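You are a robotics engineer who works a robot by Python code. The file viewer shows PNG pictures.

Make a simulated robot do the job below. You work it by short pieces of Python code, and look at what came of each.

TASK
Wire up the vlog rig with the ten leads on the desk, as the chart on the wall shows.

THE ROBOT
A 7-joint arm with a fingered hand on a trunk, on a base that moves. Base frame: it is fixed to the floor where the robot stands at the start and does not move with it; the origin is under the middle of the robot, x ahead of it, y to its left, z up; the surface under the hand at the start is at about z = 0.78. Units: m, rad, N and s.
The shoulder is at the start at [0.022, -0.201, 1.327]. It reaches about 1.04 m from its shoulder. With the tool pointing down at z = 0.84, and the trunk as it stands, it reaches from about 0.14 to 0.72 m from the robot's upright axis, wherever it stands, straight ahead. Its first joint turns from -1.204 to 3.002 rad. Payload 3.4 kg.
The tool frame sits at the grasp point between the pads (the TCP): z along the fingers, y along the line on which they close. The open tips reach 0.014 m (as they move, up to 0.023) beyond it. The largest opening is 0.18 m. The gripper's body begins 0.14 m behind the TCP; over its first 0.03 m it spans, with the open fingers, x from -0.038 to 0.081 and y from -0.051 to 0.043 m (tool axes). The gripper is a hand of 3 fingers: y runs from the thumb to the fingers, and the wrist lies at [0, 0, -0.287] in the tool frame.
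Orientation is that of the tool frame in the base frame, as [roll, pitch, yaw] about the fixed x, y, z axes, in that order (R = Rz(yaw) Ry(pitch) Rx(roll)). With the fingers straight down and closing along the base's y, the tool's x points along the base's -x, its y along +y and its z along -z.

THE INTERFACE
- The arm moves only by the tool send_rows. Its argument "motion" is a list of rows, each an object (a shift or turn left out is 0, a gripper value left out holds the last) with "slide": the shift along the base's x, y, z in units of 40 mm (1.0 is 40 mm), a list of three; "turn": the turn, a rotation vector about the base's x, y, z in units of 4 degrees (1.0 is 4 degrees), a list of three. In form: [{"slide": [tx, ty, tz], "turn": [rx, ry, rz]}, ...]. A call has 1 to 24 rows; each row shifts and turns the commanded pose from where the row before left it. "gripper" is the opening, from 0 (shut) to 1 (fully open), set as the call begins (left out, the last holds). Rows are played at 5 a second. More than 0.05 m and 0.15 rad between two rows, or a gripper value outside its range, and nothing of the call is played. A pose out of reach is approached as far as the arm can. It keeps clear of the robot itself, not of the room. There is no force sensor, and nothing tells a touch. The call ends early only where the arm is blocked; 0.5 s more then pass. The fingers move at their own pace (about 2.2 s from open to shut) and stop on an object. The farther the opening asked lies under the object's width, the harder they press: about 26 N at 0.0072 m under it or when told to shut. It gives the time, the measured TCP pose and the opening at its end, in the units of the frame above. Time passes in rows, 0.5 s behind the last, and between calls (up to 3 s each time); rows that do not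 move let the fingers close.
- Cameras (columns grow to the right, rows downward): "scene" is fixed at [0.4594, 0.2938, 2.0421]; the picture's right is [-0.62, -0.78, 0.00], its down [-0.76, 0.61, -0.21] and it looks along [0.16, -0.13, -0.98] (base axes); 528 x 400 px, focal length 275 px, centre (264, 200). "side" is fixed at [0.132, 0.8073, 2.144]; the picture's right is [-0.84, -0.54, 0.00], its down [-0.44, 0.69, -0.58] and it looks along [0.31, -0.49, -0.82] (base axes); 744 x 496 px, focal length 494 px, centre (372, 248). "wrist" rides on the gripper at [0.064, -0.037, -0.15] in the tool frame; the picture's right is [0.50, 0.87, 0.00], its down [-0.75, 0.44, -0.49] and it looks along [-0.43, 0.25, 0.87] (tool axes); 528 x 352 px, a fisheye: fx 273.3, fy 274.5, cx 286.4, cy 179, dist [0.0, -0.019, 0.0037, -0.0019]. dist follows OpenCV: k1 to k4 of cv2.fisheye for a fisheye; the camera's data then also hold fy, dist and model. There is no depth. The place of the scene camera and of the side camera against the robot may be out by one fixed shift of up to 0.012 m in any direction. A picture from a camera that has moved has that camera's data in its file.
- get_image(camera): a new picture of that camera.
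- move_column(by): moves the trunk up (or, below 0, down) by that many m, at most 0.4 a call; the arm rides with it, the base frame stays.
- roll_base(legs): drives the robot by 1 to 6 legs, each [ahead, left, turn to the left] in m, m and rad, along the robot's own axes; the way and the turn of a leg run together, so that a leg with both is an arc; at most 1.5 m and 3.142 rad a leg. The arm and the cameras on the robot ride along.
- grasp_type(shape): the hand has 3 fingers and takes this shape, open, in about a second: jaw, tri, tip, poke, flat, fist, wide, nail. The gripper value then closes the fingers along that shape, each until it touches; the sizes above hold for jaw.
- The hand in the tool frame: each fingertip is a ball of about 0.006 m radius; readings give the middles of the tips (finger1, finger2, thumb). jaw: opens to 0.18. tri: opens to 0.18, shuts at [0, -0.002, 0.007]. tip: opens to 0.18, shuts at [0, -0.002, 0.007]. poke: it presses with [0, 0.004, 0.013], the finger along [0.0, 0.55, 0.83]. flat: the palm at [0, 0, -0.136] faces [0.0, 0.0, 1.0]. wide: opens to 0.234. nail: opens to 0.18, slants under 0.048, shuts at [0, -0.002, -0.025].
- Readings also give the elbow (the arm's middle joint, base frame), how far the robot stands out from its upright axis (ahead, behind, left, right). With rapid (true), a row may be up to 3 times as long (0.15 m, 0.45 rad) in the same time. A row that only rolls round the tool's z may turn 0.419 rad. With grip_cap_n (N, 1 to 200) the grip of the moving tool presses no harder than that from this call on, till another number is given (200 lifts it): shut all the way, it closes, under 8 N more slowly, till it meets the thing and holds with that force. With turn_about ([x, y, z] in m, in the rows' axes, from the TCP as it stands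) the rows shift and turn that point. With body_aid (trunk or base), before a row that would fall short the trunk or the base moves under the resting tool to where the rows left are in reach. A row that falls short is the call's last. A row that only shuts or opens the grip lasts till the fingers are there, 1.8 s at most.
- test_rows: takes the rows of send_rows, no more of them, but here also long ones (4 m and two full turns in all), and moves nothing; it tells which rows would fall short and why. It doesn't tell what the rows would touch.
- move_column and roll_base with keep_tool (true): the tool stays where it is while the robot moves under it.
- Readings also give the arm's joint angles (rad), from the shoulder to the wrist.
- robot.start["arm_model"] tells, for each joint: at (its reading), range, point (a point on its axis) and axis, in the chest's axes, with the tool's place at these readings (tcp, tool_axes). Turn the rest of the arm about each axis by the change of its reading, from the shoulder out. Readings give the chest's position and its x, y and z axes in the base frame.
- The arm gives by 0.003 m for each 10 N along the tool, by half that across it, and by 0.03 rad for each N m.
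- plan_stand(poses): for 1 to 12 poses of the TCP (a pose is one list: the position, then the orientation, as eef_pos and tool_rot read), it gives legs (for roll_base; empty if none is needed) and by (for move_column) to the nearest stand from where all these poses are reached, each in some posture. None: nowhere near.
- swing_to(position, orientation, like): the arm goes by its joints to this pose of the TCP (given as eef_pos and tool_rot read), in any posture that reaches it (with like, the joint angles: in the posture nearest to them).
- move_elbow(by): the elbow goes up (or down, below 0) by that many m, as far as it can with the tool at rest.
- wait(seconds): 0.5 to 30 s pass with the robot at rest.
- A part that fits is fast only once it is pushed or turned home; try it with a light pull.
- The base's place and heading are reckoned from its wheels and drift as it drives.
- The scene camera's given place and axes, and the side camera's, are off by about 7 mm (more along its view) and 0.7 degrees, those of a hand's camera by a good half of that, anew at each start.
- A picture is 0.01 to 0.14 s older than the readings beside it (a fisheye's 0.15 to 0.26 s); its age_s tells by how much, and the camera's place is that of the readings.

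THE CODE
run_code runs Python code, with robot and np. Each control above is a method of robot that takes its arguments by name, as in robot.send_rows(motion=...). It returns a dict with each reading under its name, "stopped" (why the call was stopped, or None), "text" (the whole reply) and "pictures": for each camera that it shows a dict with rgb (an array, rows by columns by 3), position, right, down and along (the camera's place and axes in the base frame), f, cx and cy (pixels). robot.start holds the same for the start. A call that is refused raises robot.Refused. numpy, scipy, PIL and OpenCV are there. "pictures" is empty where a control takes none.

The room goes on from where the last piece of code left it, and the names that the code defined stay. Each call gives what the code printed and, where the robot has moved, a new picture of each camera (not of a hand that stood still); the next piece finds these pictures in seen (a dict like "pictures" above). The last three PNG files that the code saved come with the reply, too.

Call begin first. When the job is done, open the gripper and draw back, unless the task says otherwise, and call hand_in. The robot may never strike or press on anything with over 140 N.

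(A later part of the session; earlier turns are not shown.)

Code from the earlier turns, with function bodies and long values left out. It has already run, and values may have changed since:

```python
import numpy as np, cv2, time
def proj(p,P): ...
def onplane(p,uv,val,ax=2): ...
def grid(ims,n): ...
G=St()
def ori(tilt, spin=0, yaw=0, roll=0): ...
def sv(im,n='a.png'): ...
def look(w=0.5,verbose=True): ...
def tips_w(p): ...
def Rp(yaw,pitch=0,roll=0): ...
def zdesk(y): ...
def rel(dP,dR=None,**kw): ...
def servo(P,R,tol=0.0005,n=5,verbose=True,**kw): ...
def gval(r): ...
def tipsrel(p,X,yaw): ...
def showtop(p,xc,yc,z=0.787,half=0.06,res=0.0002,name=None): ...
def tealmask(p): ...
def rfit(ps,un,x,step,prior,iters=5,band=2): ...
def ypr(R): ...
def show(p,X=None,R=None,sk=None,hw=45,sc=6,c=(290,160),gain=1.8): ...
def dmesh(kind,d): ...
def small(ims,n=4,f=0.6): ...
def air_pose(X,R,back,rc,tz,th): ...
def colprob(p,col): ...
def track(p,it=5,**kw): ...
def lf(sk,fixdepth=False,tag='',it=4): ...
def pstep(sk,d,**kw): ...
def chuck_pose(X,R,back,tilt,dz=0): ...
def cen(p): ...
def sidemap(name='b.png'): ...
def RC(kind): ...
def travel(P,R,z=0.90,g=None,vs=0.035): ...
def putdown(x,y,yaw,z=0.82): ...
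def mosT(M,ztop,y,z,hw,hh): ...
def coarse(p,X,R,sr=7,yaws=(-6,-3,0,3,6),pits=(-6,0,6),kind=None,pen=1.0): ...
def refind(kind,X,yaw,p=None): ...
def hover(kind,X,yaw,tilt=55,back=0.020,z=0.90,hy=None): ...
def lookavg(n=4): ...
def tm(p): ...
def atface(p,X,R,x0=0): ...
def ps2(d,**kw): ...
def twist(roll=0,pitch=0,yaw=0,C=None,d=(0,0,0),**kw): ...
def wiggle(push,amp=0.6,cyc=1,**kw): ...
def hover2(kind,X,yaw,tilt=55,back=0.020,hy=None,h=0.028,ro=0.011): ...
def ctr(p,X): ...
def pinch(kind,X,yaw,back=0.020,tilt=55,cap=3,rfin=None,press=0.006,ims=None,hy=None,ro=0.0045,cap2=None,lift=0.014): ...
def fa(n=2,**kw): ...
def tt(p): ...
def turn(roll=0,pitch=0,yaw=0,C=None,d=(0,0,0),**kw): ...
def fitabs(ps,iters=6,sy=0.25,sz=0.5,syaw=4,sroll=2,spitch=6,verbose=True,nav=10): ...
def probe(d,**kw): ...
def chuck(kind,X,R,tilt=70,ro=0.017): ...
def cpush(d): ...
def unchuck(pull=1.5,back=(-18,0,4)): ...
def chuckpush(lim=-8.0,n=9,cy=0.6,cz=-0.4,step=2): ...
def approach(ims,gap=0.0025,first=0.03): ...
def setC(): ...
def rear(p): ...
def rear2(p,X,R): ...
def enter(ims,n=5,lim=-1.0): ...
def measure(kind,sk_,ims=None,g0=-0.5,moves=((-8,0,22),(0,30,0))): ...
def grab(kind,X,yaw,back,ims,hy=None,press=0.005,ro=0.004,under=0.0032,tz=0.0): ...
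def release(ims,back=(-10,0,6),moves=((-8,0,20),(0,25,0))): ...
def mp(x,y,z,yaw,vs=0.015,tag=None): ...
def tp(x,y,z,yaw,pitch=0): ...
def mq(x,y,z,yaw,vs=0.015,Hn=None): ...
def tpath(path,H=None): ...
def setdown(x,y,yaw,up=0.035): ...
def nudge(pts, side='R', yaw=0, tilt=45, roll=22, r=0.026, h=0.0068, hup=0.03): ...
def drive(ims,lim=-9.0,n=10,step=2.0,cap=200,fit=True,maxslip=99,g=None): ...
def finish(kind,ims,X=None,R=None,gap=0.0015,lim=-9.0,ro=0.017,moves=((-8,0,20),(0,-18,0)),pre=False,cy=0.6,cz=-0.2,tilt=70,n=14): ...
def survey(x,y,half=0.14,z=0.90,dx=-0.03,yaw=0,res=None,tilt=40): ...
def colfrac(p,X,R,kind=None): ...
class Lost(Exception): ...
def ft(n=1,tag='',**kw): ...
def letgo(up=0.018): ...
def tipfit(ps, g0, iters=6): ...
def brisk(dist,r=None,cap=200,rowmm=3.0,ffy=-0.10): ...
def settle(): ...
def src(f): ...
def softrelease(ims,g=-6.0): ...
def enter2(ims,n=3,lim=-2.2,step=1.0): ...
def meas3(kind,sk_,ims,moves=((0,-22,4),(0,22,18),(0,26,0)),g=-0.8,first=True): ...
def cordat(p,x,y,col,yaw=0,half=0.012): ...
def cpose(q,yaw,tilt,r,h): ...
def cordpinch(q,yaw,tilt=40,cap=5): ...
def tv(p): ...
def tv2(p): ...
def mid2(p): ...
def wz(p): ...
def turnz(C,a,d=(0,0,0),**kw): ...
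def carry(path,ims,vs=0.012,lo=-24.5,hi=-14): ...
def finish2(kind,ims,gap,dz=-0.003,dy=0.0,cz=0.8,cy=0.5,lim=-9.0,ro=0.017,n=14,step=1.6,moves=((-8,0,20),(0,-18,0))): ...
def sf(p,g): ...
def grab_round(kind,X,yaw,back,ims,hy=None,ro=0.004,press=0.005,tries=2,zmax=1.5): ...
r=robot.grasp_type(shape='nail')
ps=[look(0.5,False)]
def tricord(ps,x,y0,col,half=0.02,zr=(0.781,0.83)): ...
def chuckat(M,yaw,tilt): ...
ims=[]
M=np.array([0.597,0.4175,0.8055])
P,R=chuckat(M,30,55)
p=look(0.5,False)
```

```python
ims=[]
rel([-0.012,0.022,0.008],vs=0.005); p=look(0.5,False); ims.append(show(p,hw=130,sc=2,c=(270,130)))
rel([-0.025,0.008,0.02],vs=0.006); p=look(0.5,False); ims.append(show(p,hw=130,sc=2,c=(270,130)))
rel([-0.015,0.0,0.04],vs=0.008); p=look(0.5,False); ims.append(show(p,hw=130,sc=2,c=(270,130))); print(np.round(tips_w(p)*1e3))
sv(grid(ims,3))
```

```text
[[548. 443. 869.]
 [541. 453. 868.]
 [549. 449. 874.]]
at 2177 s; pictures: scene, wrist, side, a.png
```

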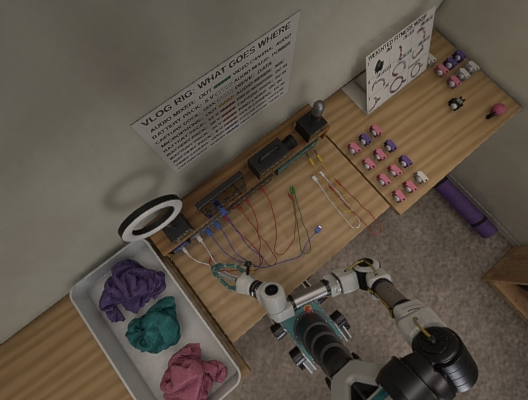

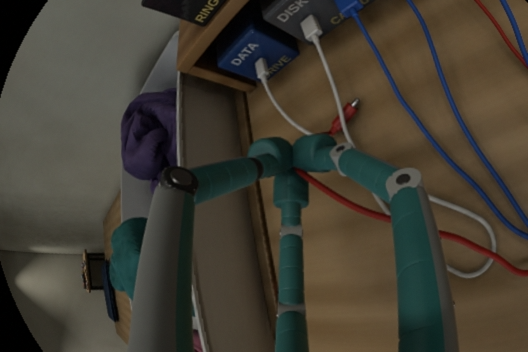

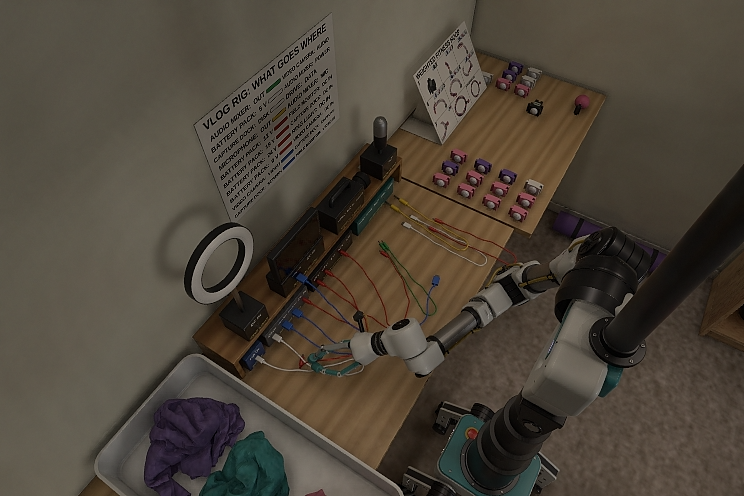

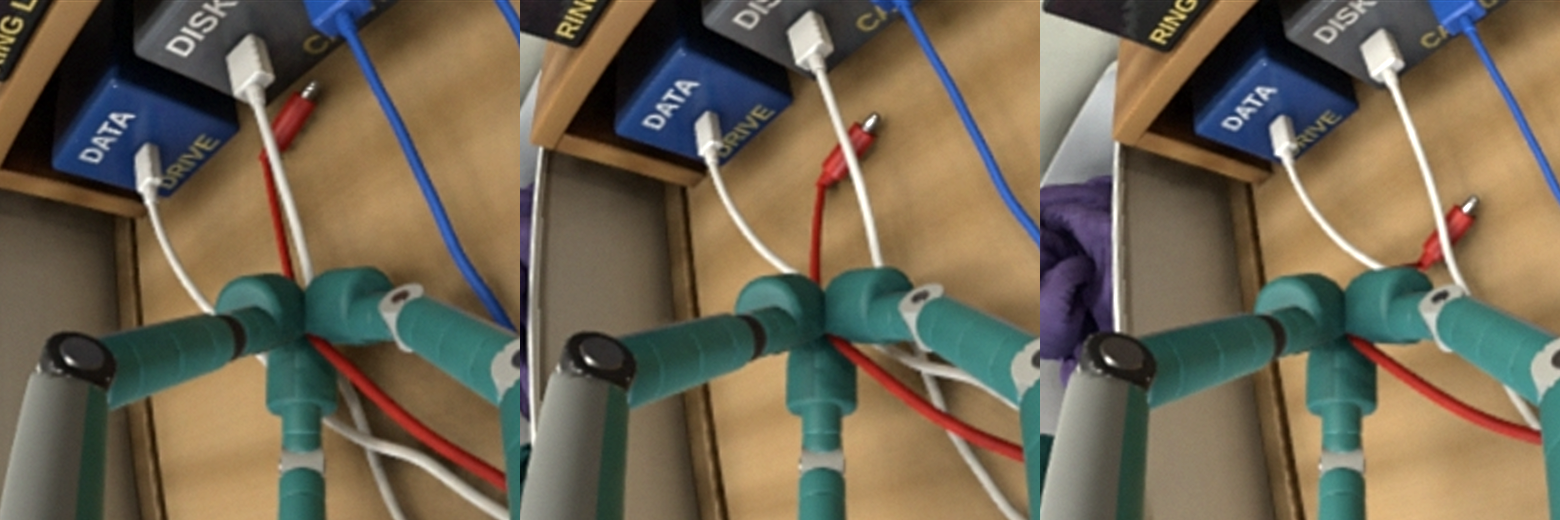

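```python
ims=[]
rel([0.015,0.035,0.012],vs=0.005); p=look(0.5,False); ims.append(show(p,hw=130,sc=2,c=(300,150)))
rel([0.0,0.015,0.03],vs=0.005); p=look(0.5,False); ims.append(show(p,hw=130,sc=2,c=(300,150)))
rel([0.0,0.0,0.02],vs=0.006); p=look(1,False); ims.append(show(p,hw=130,sc=2,c=(300,150))); print(np.round(tips_w(p)*1e3))
sv(grid(ims,3))
```

```text
[[563. 491. 931.]
 [557. 502. 930.]
 [564. 498. 936.]]
at 2184 s; pictures: scene, wrist, side, a.png
```

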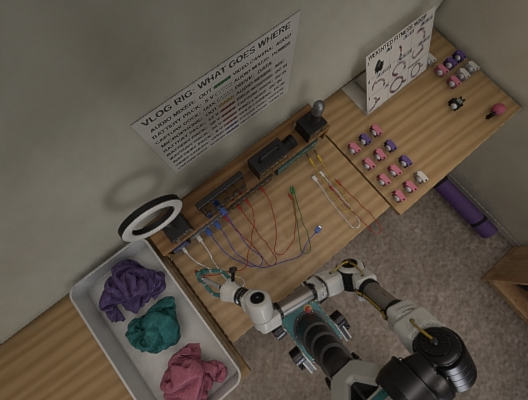

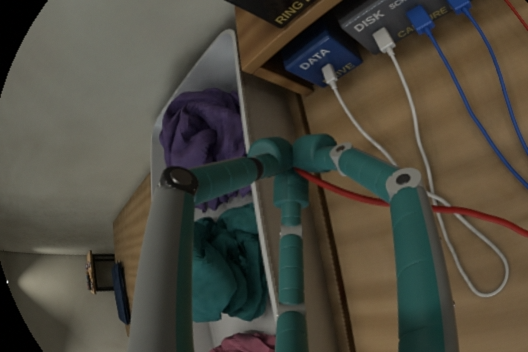

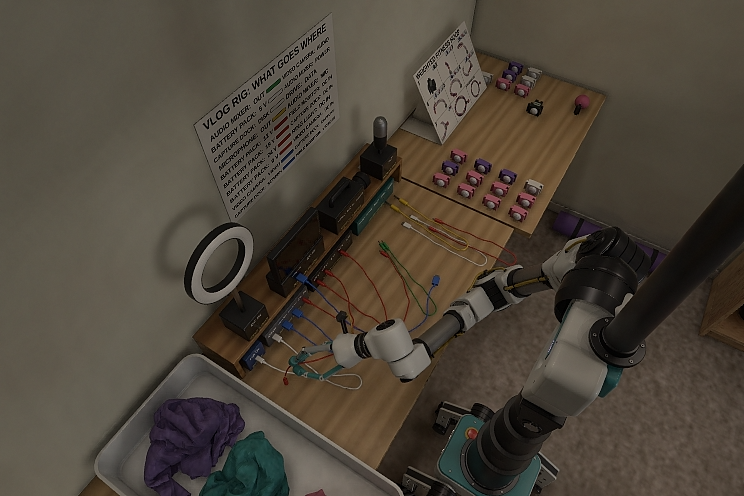

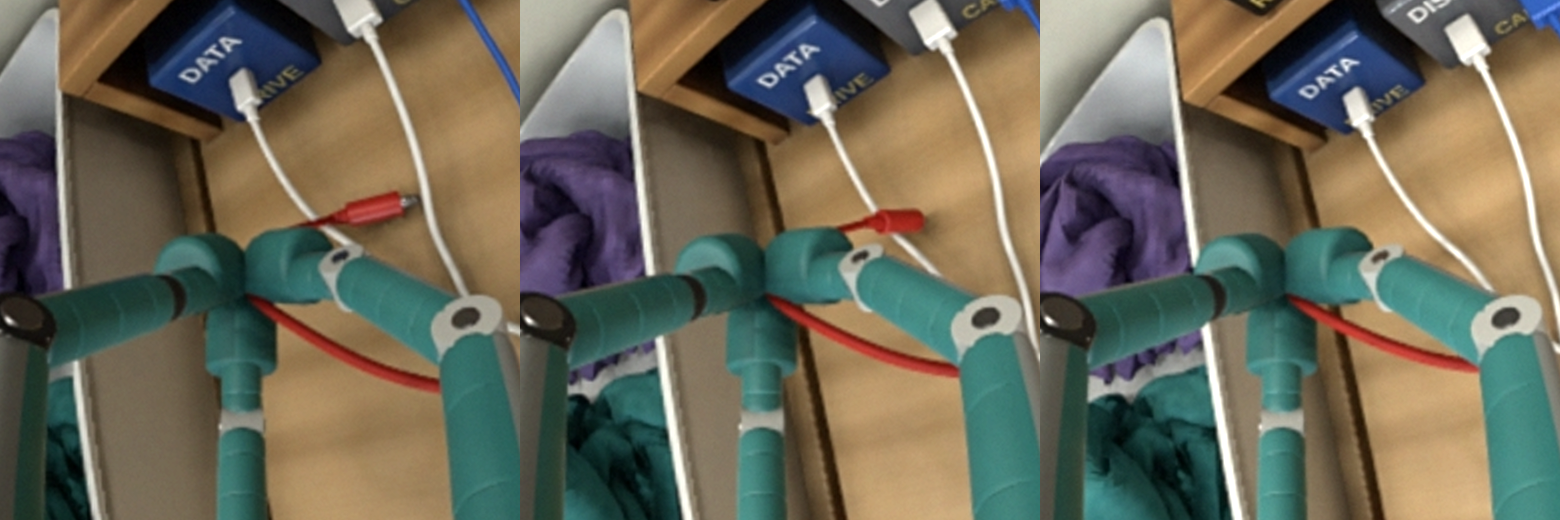

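```python
ims=[]
def wz2(p): return show(p,hw=130,sc=2,c=(300,150))
rel([-0.005,0.012,-0.03],vs=0.006); p=look(0.5,False); ims.append(wz2(p))
rel([-0.025,-0.008,-0.04],vs=0.006); p=look(0.5,False); ims.append(wz2(p))
rel([-0.03,-0.012,-0.045],vs=0.006); p=look(0.5,False); ims.append(wz2(p)); print(np.round(tips_w(p)*1e3))
sv(grid(ims,3)); showtop(p,0.56,0.50,half=0.09,res=0.0003,name='b.png')
```

```text
[[504. 483. 816.]
 [497. 494. 815.]
 [505. 490. 821.]]
at 2195 s; pictures: scene, wrist, side, a.png, b.png
```

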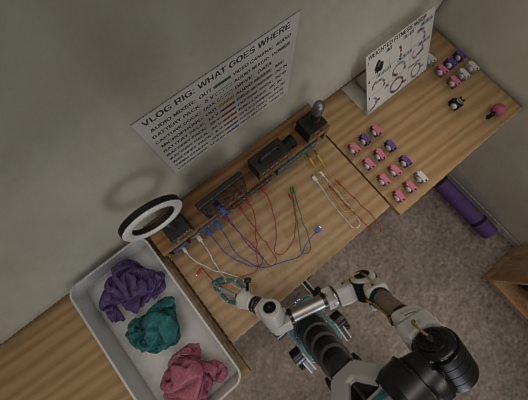

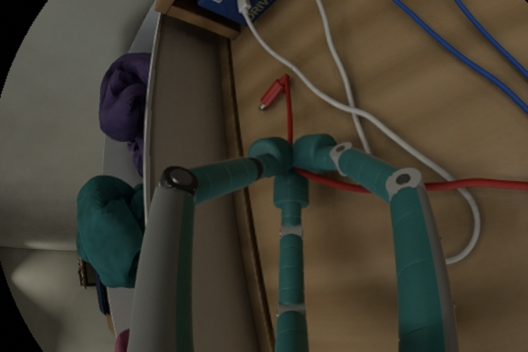

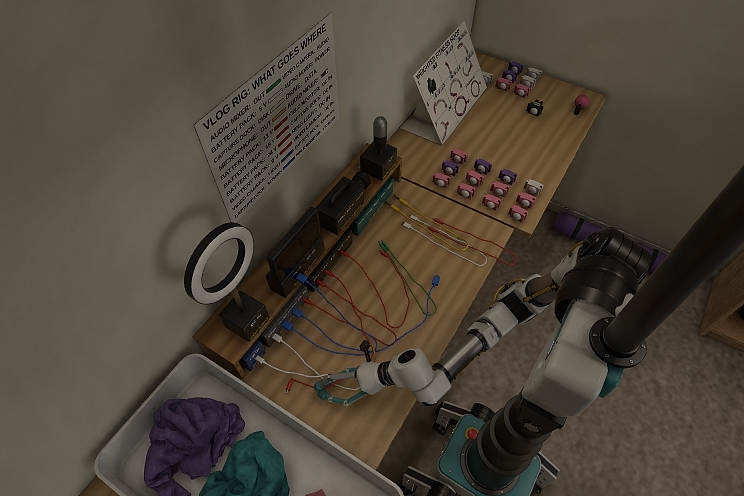

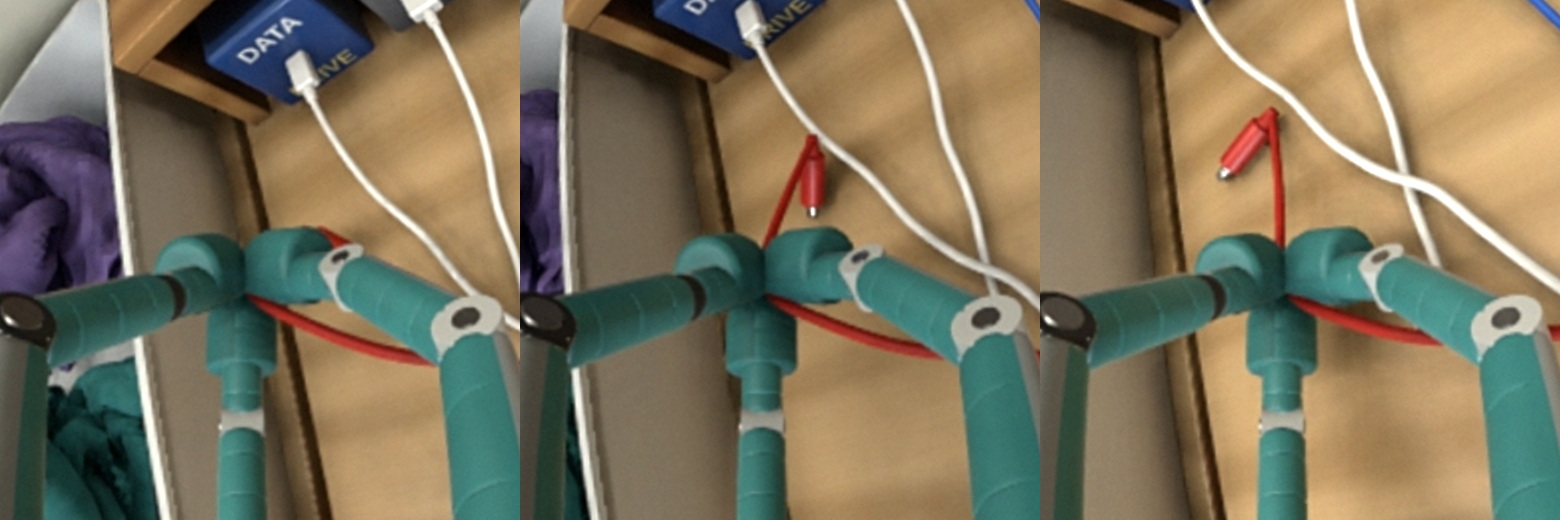

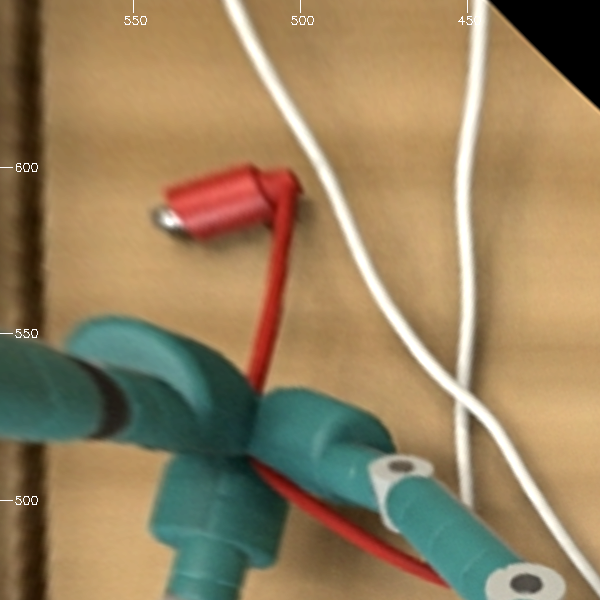

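```python
ims=[]
rel([0.03,0.005,0.068],vs=0.008); p=look(0.5,False); ims.append(wz2(p))
rel([-0.055,-0.012,0.0],vs=0.006); p=look(0.5,False); ims.append(wz2(p))
rel([-0.04,-0.008,-0.025],vs=0.006); p=look(0.5,False); ims.append(wz2(p)); print(np.round(tips_w(p)*1e3))
sv(grid(ims,3)); showtop(p,0.51,0.50,half=0.09,res=0.0003,name='b.png')
```

```text
[[439. 470. 858.]
 [432. 481. 857.]
 [440. 476. 864.]]
at 2204 s; pictures: scene, wrist, side, a.png, b.png
```

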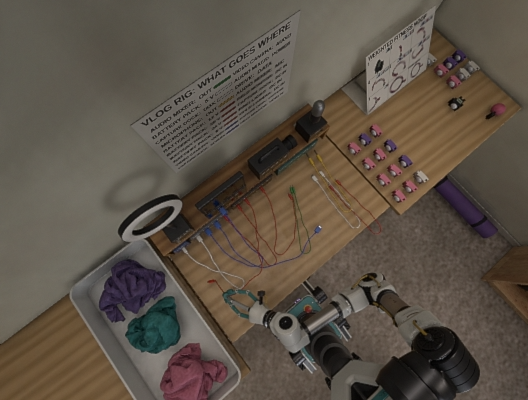

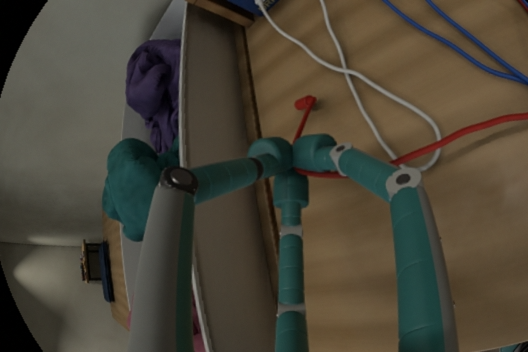

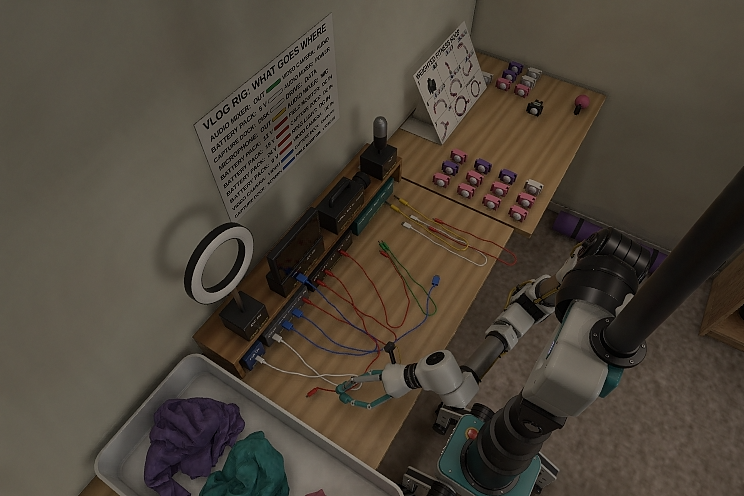

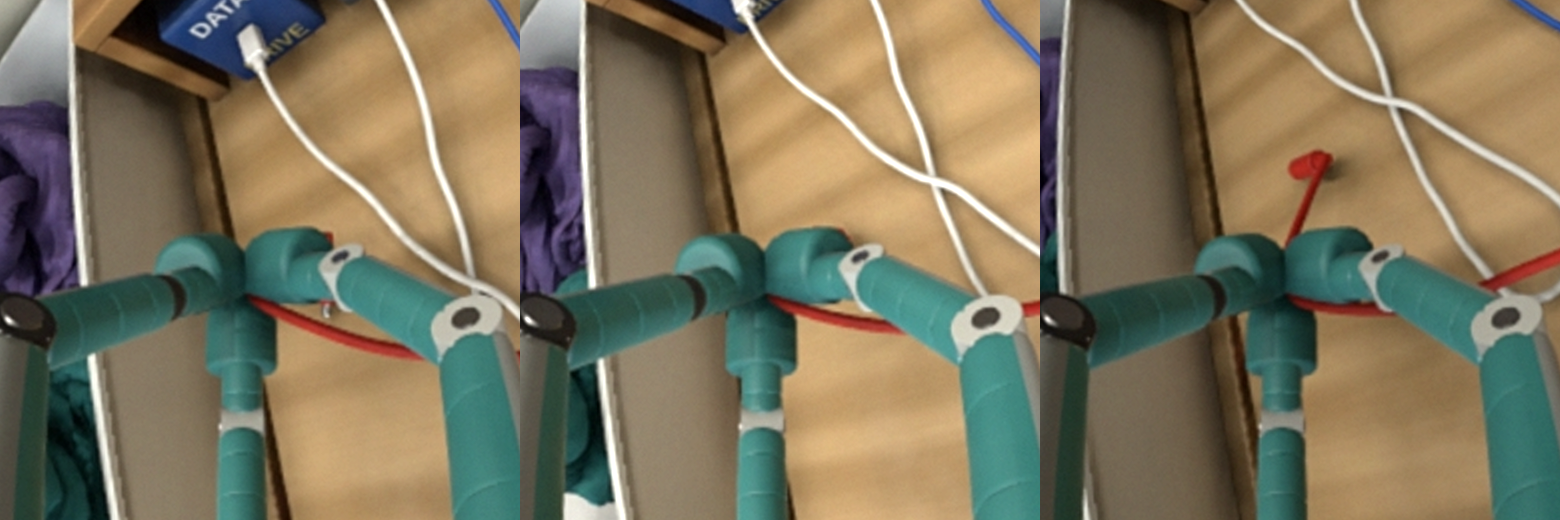

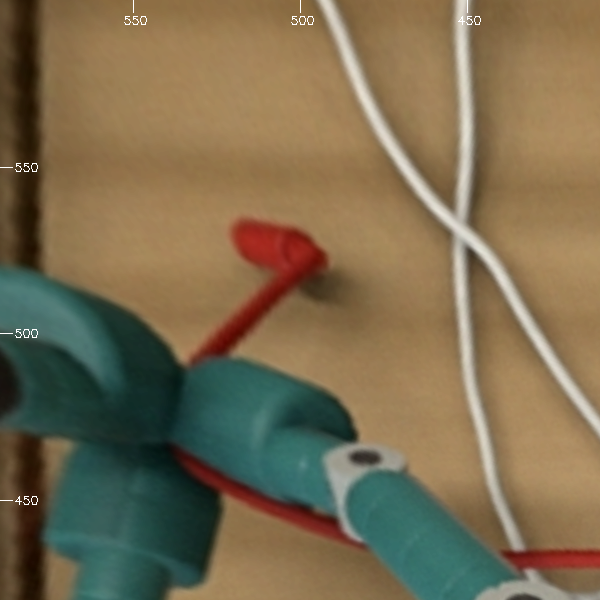

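```python
ims=[]
rel([-0.03,-0.010,-0.025],vs=0.006); p=look(0.5,False); ims.append(wz2(p))
rel([-0.012,-0.006,-0.035],vs=0.006); p=look(0.5,False); ims.append(wz2(p)); print(np.round(tips_w(p)*1e3))
sv(grid(ims,2)); showtop(p,0.47,0.48,half=0.09,res=0.0003,name='b.png')
```

```text
[[397. 451. 798.]
 [390. 462. 797.]
 [398. 457. 803.]]
at 2209 s; pictures: scene, wrist, side, a.png, b.png
```

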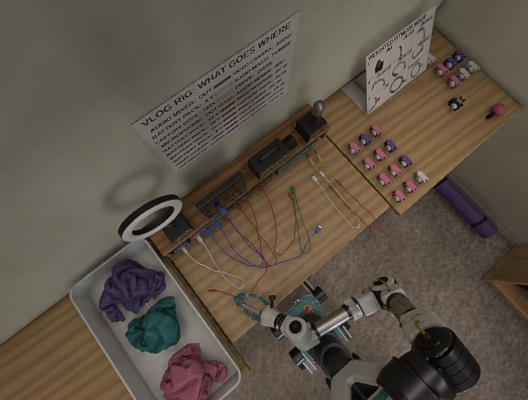

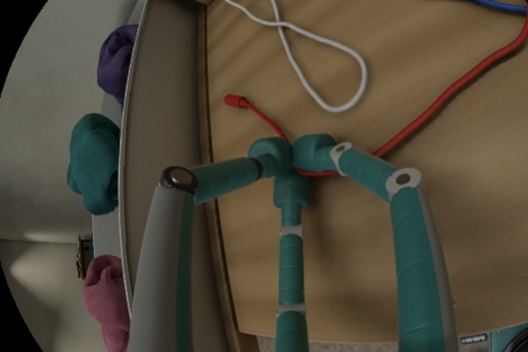

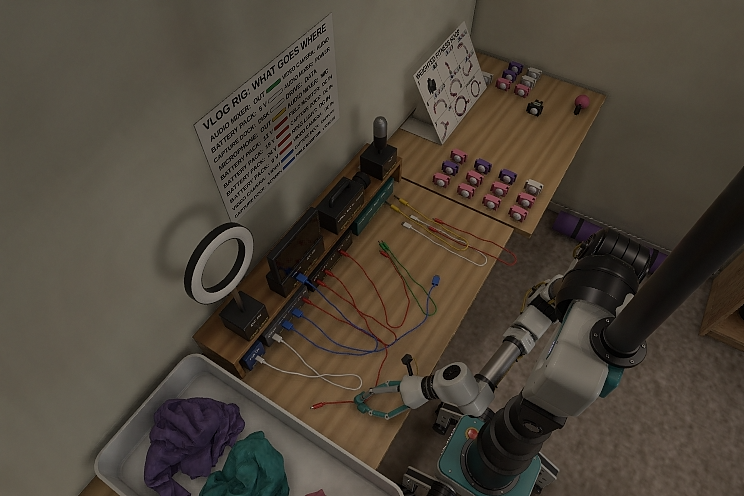

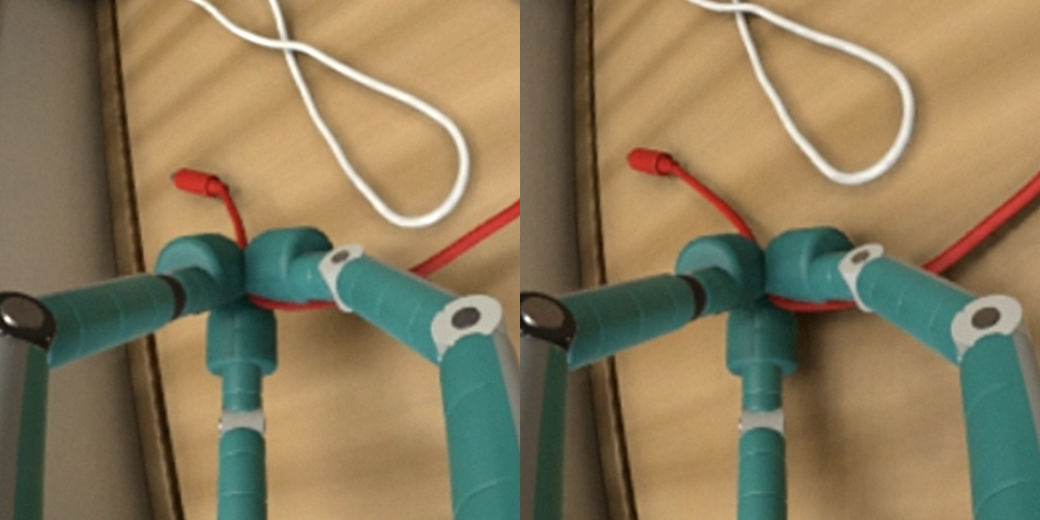

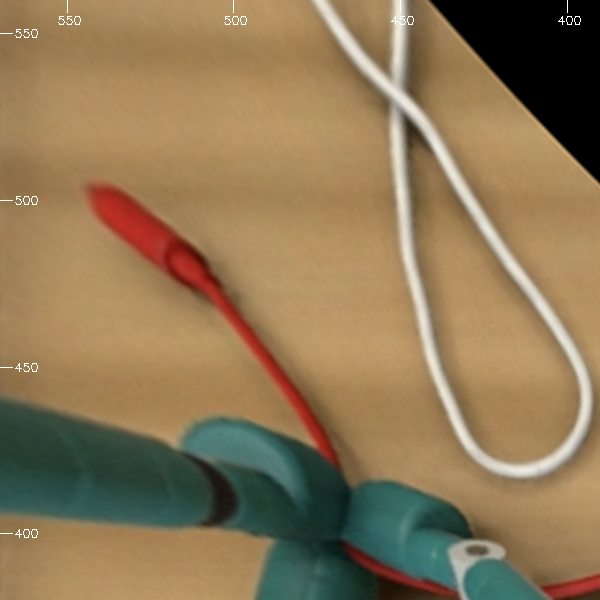

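```python
rel([0,0,-0.004],vs=0.004,gripper=gval(0.016),grip_cap_n=3,hold=3); rel([0,0,0.04],vs=0.01,grip_cap_n=200,gripper=gval(0.03)); look(0.5,False)
rel([0.04,0.0,0.02],vs=0.015,gripper=gval(0.05)); p=look(0.5,False)
showtop(p,0.47,0.48,half=0.10,res=0.0003,name='b.png')
```

```text
at 2214 s; pictures: scene, wrist, side, b.png
```

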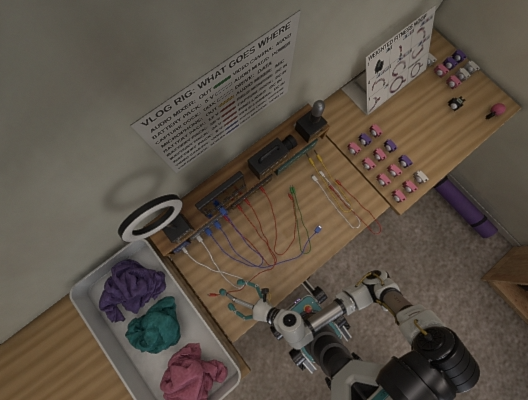

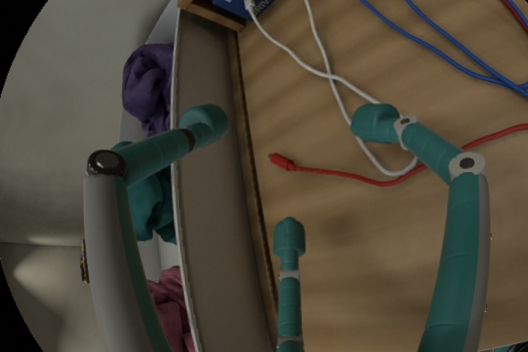

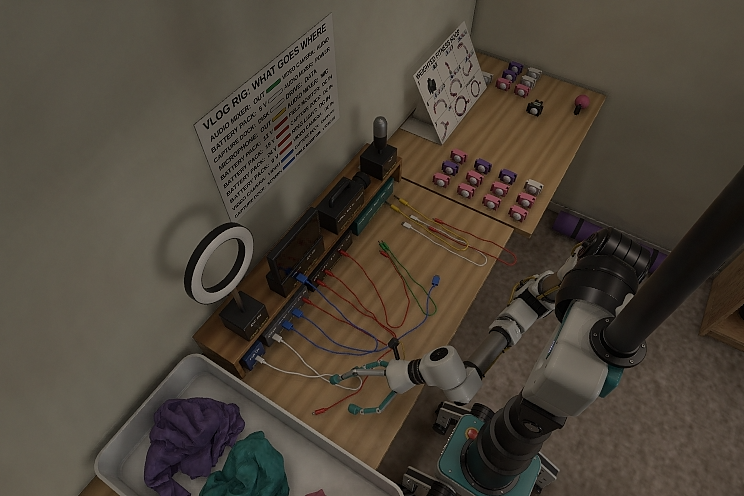

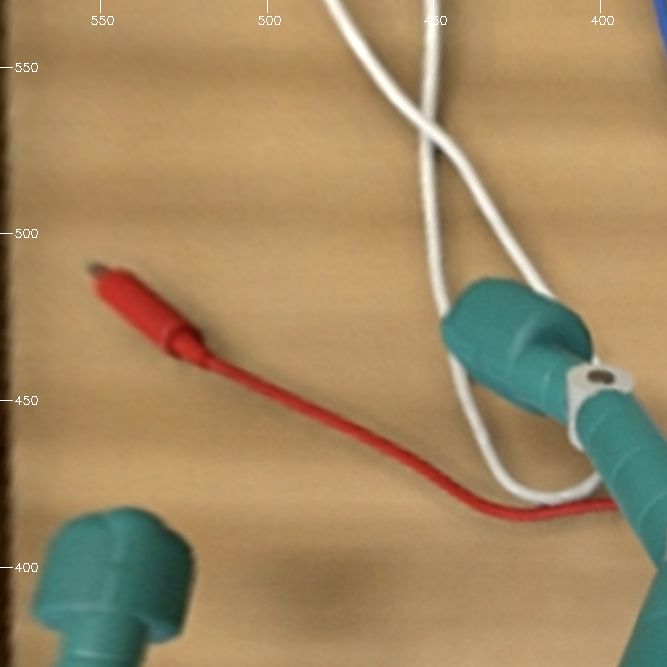

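```python
ims=[]; sk='ring_dc'
X,yaw=refind('dc',[0.484,0.546],52)
X,yaw=hover2('dc',X,yaw,back=0.021)
p,X,R=grab_round('dc',X,yaw,0.0212,ims)
o=carry([(0.53,0.53,0.81,45),(0.575,0.49,0.815,32),(0.593,0.461,0.812,25)],ims)
p=G.p; showtop(p,0.575,0.452,z=0.786,half=0.05,name='b.png')
small(ims[1:],5,0.6)
```

```text
found [483.4 543.9 787.3] 50.5 cost 0.14 nlm 0
found [483.4 543.9 787.3] 50.4 cost 0.13 nlm 0
down [[-21.6, -14.2, 3.5], [-21.1, 13.9, 3.1], [-8.3, -0.2, 23.5]]
shut 0.0118 [[-20.0, -10.2, 0.3], [-19.7, 10.8, 0.6], [-13.6, -0.4, 11.3]] [0.22 2.22 0.  ] 5.3 lag [-0.1  0.6 -0.7]
w 0.0118
firm w 0.01
lifted tip [-225.84   89.18 -139.46] ypr [49.5  0.9 -0.1] mid [-20.3   0.7   0.5] dl -0.06 cost 0.17 nlm 0 t 2234
[[-20.5, -9.8, -0.0], [-20.1, 11.1, 0.4], [-10.5, 0.7, 14.5]] col 1.0 w 0.0094
at [530. 532. 809.] [45.3  0.2  0. ] mid [-20.2   0.6   0.9] c 0.18 n 0
at [573. 488. 815.] [32.4  0.6 -0. ] mid [-20.5   0.6   0.5] c 0.20 n 3
at [592. 460. 812.] [23.9 -0.2 -0. ] mid [-20.   1.  -0.] c 0.20 n 5
at 2240 s; pictures: scene, wrist, side, b.png, a.png
```

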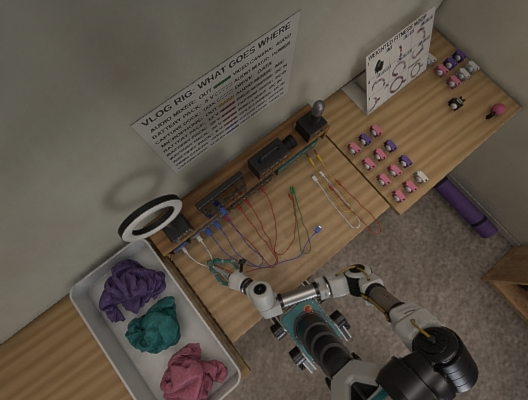

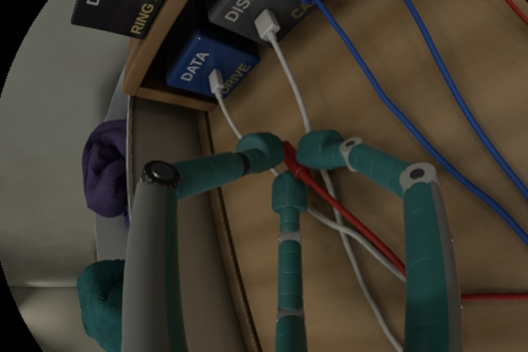

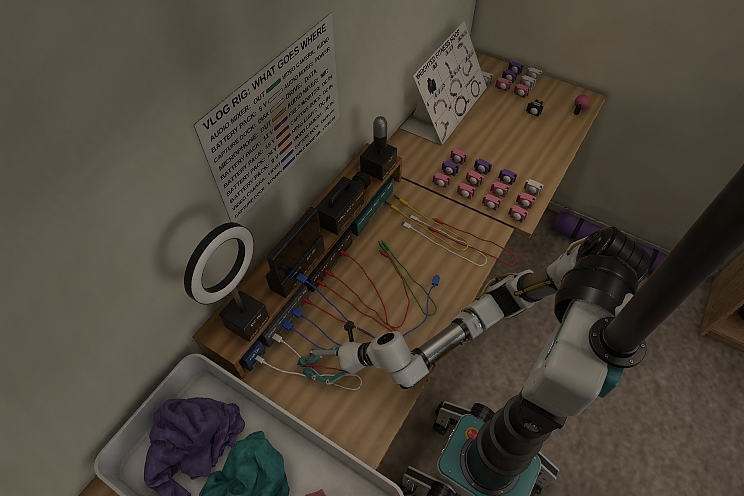

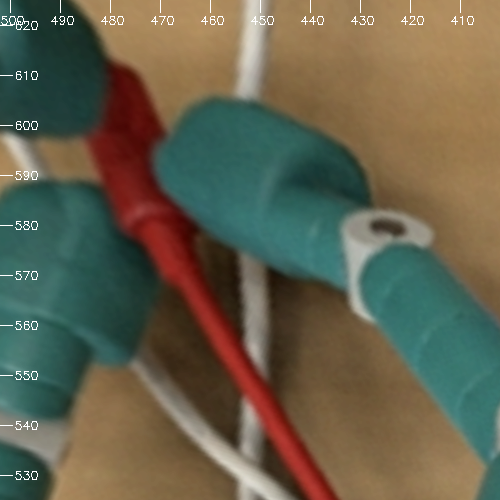

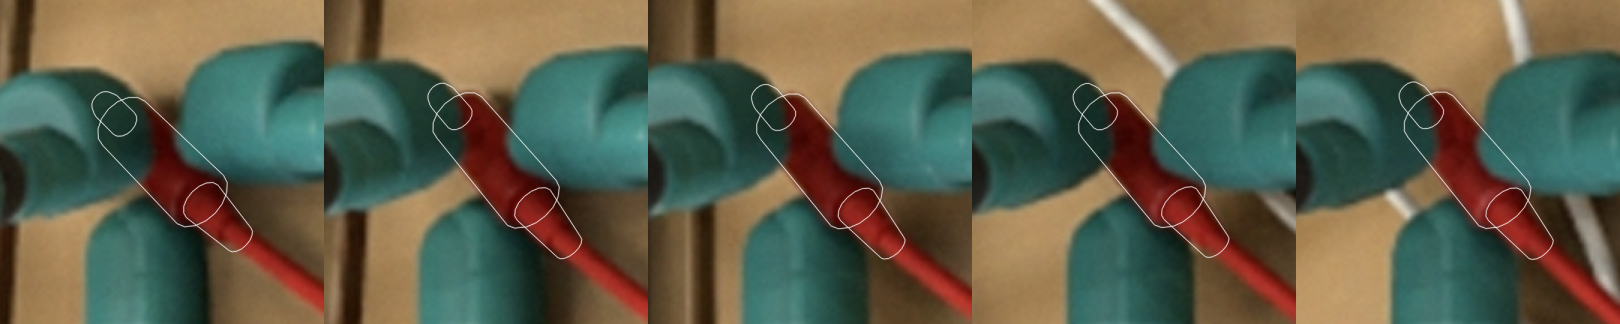

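```python
ims=[]
p,X,R=mp(0.592,0.4582,zdesk(0.45)+0.0135,24,vs=0.005)
G.sz=3.0
for k in range(4):
    t=tips_w(p); h=t[:2,2].mean()-zdesk(0.45)
    rel([0,0,-min(0.0028,max(h-0.0055,0.0005))],vs=0.003); G.ft=[[],[],[]]; p=look(0.5,False); X,R=track(p,5); t=tips_w(p)
    print('tips h',np.round((t[:,2]-zdesk(0.45))*1e3,1),'plug h %.1f'%((X[2]-zdesk(0.45))*1e3),np.round(ypr(R),1),tipsrel(p,X,ypr(R)[0]),G.r['width'],tt(p)); ims.append(show(p,X,R))
small(ims,4,0.75)
```

```text
at [592. 458. 795.] [24.  -0.9  0. ] mid [-20.2   0.8   0.4] c 0.21 n 4
tips h [10.6 10.3 24.5] plug h 10.2 [24.8 -1.4  0. ] [[-20.3, -9.3, 0.3], [-20.5, 10.8, 0.1], [-9.5, 0.9, 14.3]] 0.0098 [[10.4, 6.1, 6.4], [-9.7, 6.5, 6.3], [0.1, -11.5, 6.8]]
tips h [ 9.1  8.2 22.4] plug h 8.0 [24.4 -2.1 -0. ] [[-20.2, -9.4, 1.1], [-18.7, 10.8, 0.2], [-10.1, 0.6, 14.4]] 0.0087 [[10.1, 5.1, 6.5], [-10.1, 5.0, 8.2], [0.1, -11.5, 6.8]]
tips h [ 7.4  6.5 20.3] plug h 5.7 [26.4 -2.3  0. ] [[-19.8, -8.9, 1.7], [-20.8, 10.9, 0.8], [-11.0, 0.0, 14.6]] 0.0105 [[9.3, 4.0, 7.6], [-10.4, 5.7, 6.8], [0.1, -11.5, 6.8]]
tips h [ 6.5  5.5 20. ] plug h 6.1 [24.7 -3.3  0. ] [[-18.8, -9.2, 0.5], [-19.1, 10.8, -0.6], [-9.2, 0.8, 13.9]] 0.0102 [[10.1, 5.0, 7.0], [-9.9, 6.1, 7.3], [0.1, -11.5, 6.8]]
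at 2246 s; pictures: scene, wrist, side, a.png
```

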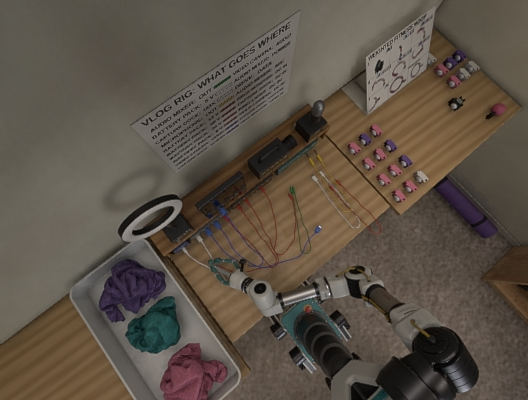

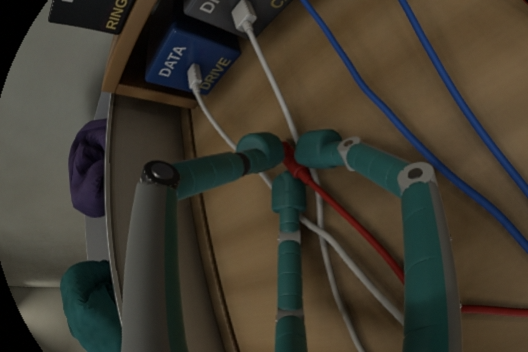

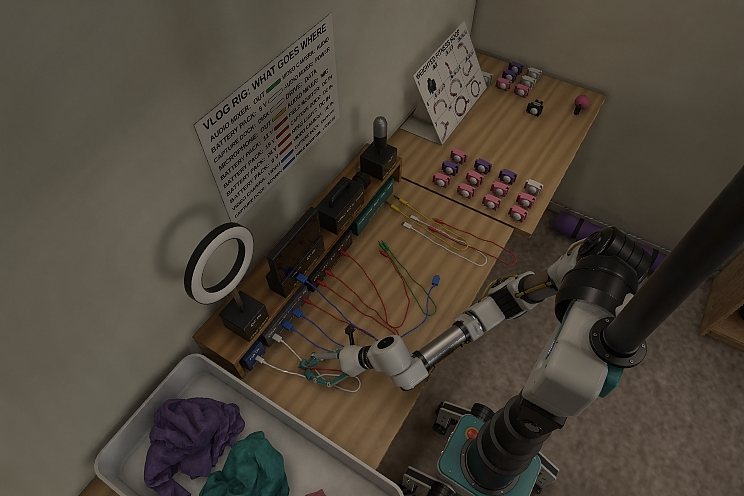

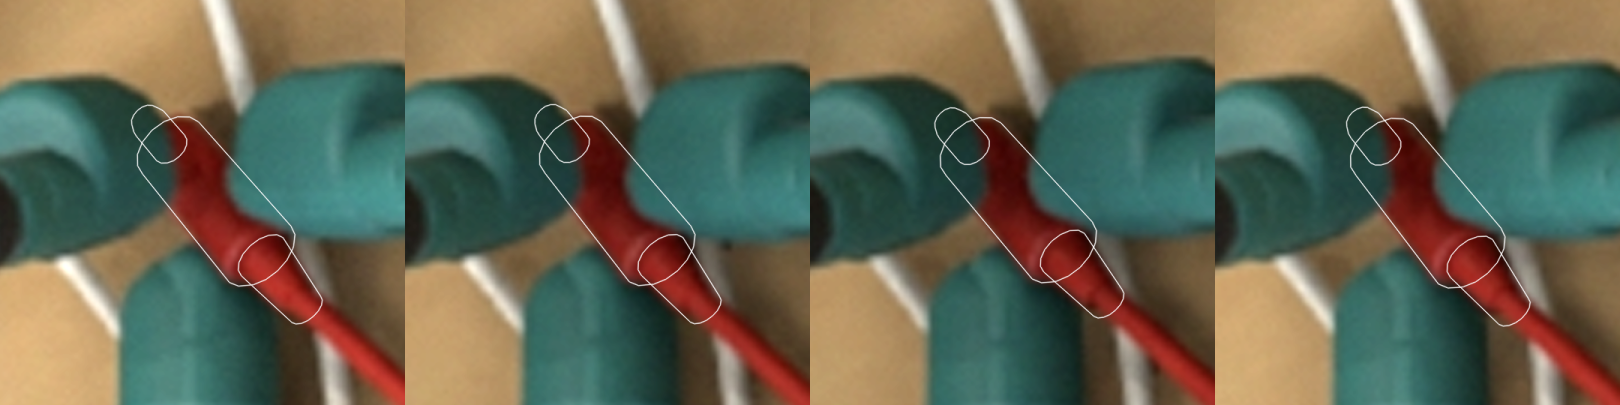

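```python
ims=[]; rc=RC('dc')
rel([0,0,0.001],gripper=gval(rc+0.0016),grip_cap_n=3,hold=3); G.ft=[[],[],[]]; p=look(0.5,False)
def freetrack(p,X0,R0_,sig=(3,3,4,8,10)):
    kind=G.kind
    def un(x): 
        R=R0_@Rp(x[3],x[4],0); C=X0-R0_[:,0]*0.018+R0_@x[:3]*1e-3; return dmesh(kind,x[5]),C+R[:,0]*0.018,R
    best=None
    for z0,pt in ((0,0),(3,0),(3,-10)):
        x0=np.array([0,0,z0,0,pt,0.1]); x,sd,c,As=rfit(p if isinstance(p,list) else [p],un,x0,np.array([.25,.25,.25,1,1,.2]),lambda x:(x-x0)/np.r_[sig,0.12],7)
        print('   ',np.round(x,1),round(float(c),3))
        if best is None or c<best[0]: best=(c,x)
    _,X,R=un(best[1]); return X,R
X,R=freetrack(p,X,R); t=tips_w(p)
print('tips h',np.round((t[:,2]-zdesk(0.45))*1e3,1),'plug h %.1f'%((X[2]-zdesk(0.45))*1e3),np.round(ypr(R),1),tipsrel(p,X,ypr(R)[0]),G.r['width']); ims.append(show(p,X,R)); ims.append(show(p,gain=2.5))
sv(grid(ims,2))
```

```text
[-0.3  0.2  0.3  0.2  0.2  0.1] 0.273
    [-2.2 -1.1  3.7  2.3 -3.4  0.2] 0.29
    [ 0.2  0.1  1.9  2.4 -5.9  0.2] 0.324
tips h [ 6.4  6.2 23.2] plug h 6.5 [24.9 -3.1  0. ] [[-18.9, -8.8, -0.1], [-19.0, 12.0, -0.3], [-6.6, 1.0, 16.8]] 0.0143
at 2248 s; pictures: scene, wrist, side, a.png
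```

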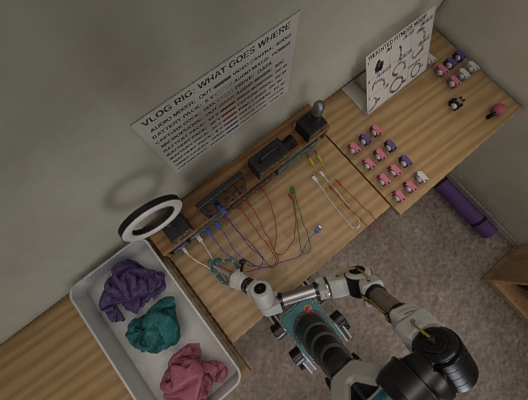

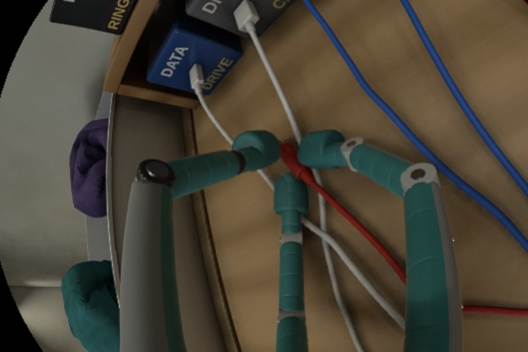

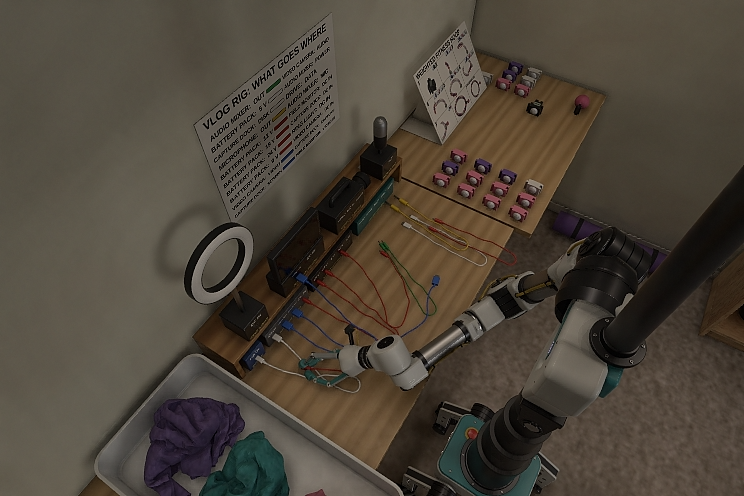

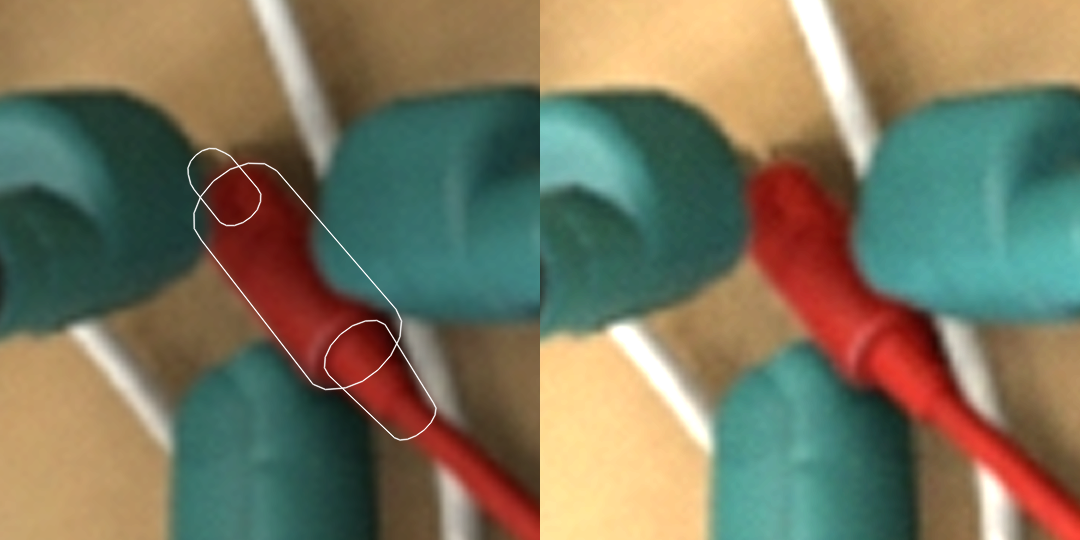

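```python
for u in ((272,10),(318,140),(420,335),(452,480)):
    px=np.array([[290-45+u[0]/6,160-45+u[1]/6]]); W=onplane(p,px,zdesk(0.45)+0.0022)[0]; print(np.round(W*1e3,1),np.round((W-X)@Rp(ypr(R)[0])*1e3,1))
print(np.round(tips_w(p)*1e3,1))
```

```text
[612.8 448.7 784. ] [ 15.6 -18.1  -4.3]
[594.4 448.2 784. ] [ -1.2 -10.8  -4.3]
[567.7 443.3 784. ] [-27.6  -3.9  -4.3]
[552.  445.1 784. ] [-41.    4.2  -4.3]
[[577.6 442.5 788.2]
 [568.8 461.4 788. ]
 [584.6 456.7 805.1]]
at 2248 s; pictures: none, as the robot has not moved
```

```python
ims=[]
rel([0,0,-0.001],gripper=gval(rc-0.001),grip_cap_n=3,hold=4); rel([0,0,0.003],vs=0.003); print(G.r['width'])
if G.r['width']>0.0113: rel([0,0,0],grip_cap_n=8,hold=2); rel([0,0,0],grip_cap_n=3,hold=1)
rel([0,0,0.010],vs=0.004); G.ft=[[],[],[]]; G.sz=1.0; p=look(0.5,False); X,R=track(p,5); print(np.round(X*1e3,1),np.round(ypr(R),1),tipsrel(p,X,ypr(R)[0]),G.r['width']); ims.append(show(p,X,R))
ps=[p]
p,X,R=mp(0.575,0.50,0.812,30,vs=0.008); ps.append(p); ims.append(show(p,X,R))
for x in (0.55,0.56,0.57,0.58,0.59,0.60,0.61):
    b,s2=tricord(ps,x,0.447,'white',half=0.01,zr=(0.783,0.80)); b1=cordat(p,x,0.449,'white',0,half=0.008); print(np.round(b*1e3,1),round(float(s2),1),np.round(b1[1]*1e3,1))
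sv(grid(ims,2)); showtop(p,0.575,0.455,z=0.786,half=0.05,name='b.png')
```

```text
0.0131
[587.4 457.5 798.9] [25.6 -7.5  0. ] [[-15.9, -9.0, -0.1], [-14.9, 9.4, 0.1], [-4.6, 1.3, 13.9]] 0.0084
at [573. 495. 817.] [22.1 -2.1  0. ] mid [-9.9 -0.7 -7.8] c 0.15 n 3
cord off [ 5.8  nan -5.6]
[550. 457. 800.] 0.0 449.1
cord off [ nan -4.7 -4.1]
[560. 443. 786.] 1.6 444.6
cord off [-3.7 -3.9 -4.1]
[570. 445. 783.] 1.0 445.1
cord off [-4.3 -3.9 -3.4]
[580.  444.5 785.5] 0.9 445.1
cord off [-3.7 -3.4 -3.6]
[590.  437.  799.5] 1.3 445.4
cord off [-3.4 -3.9 -4.6]
[600.  441.  791.5] 1.8 445.0
cord off [-4.1 -4.7 -5.4]
[610.  440.  792.5] 1.8 444.3
at 2257 s; pictures: scene, wrist, side, a.png, b.png
```

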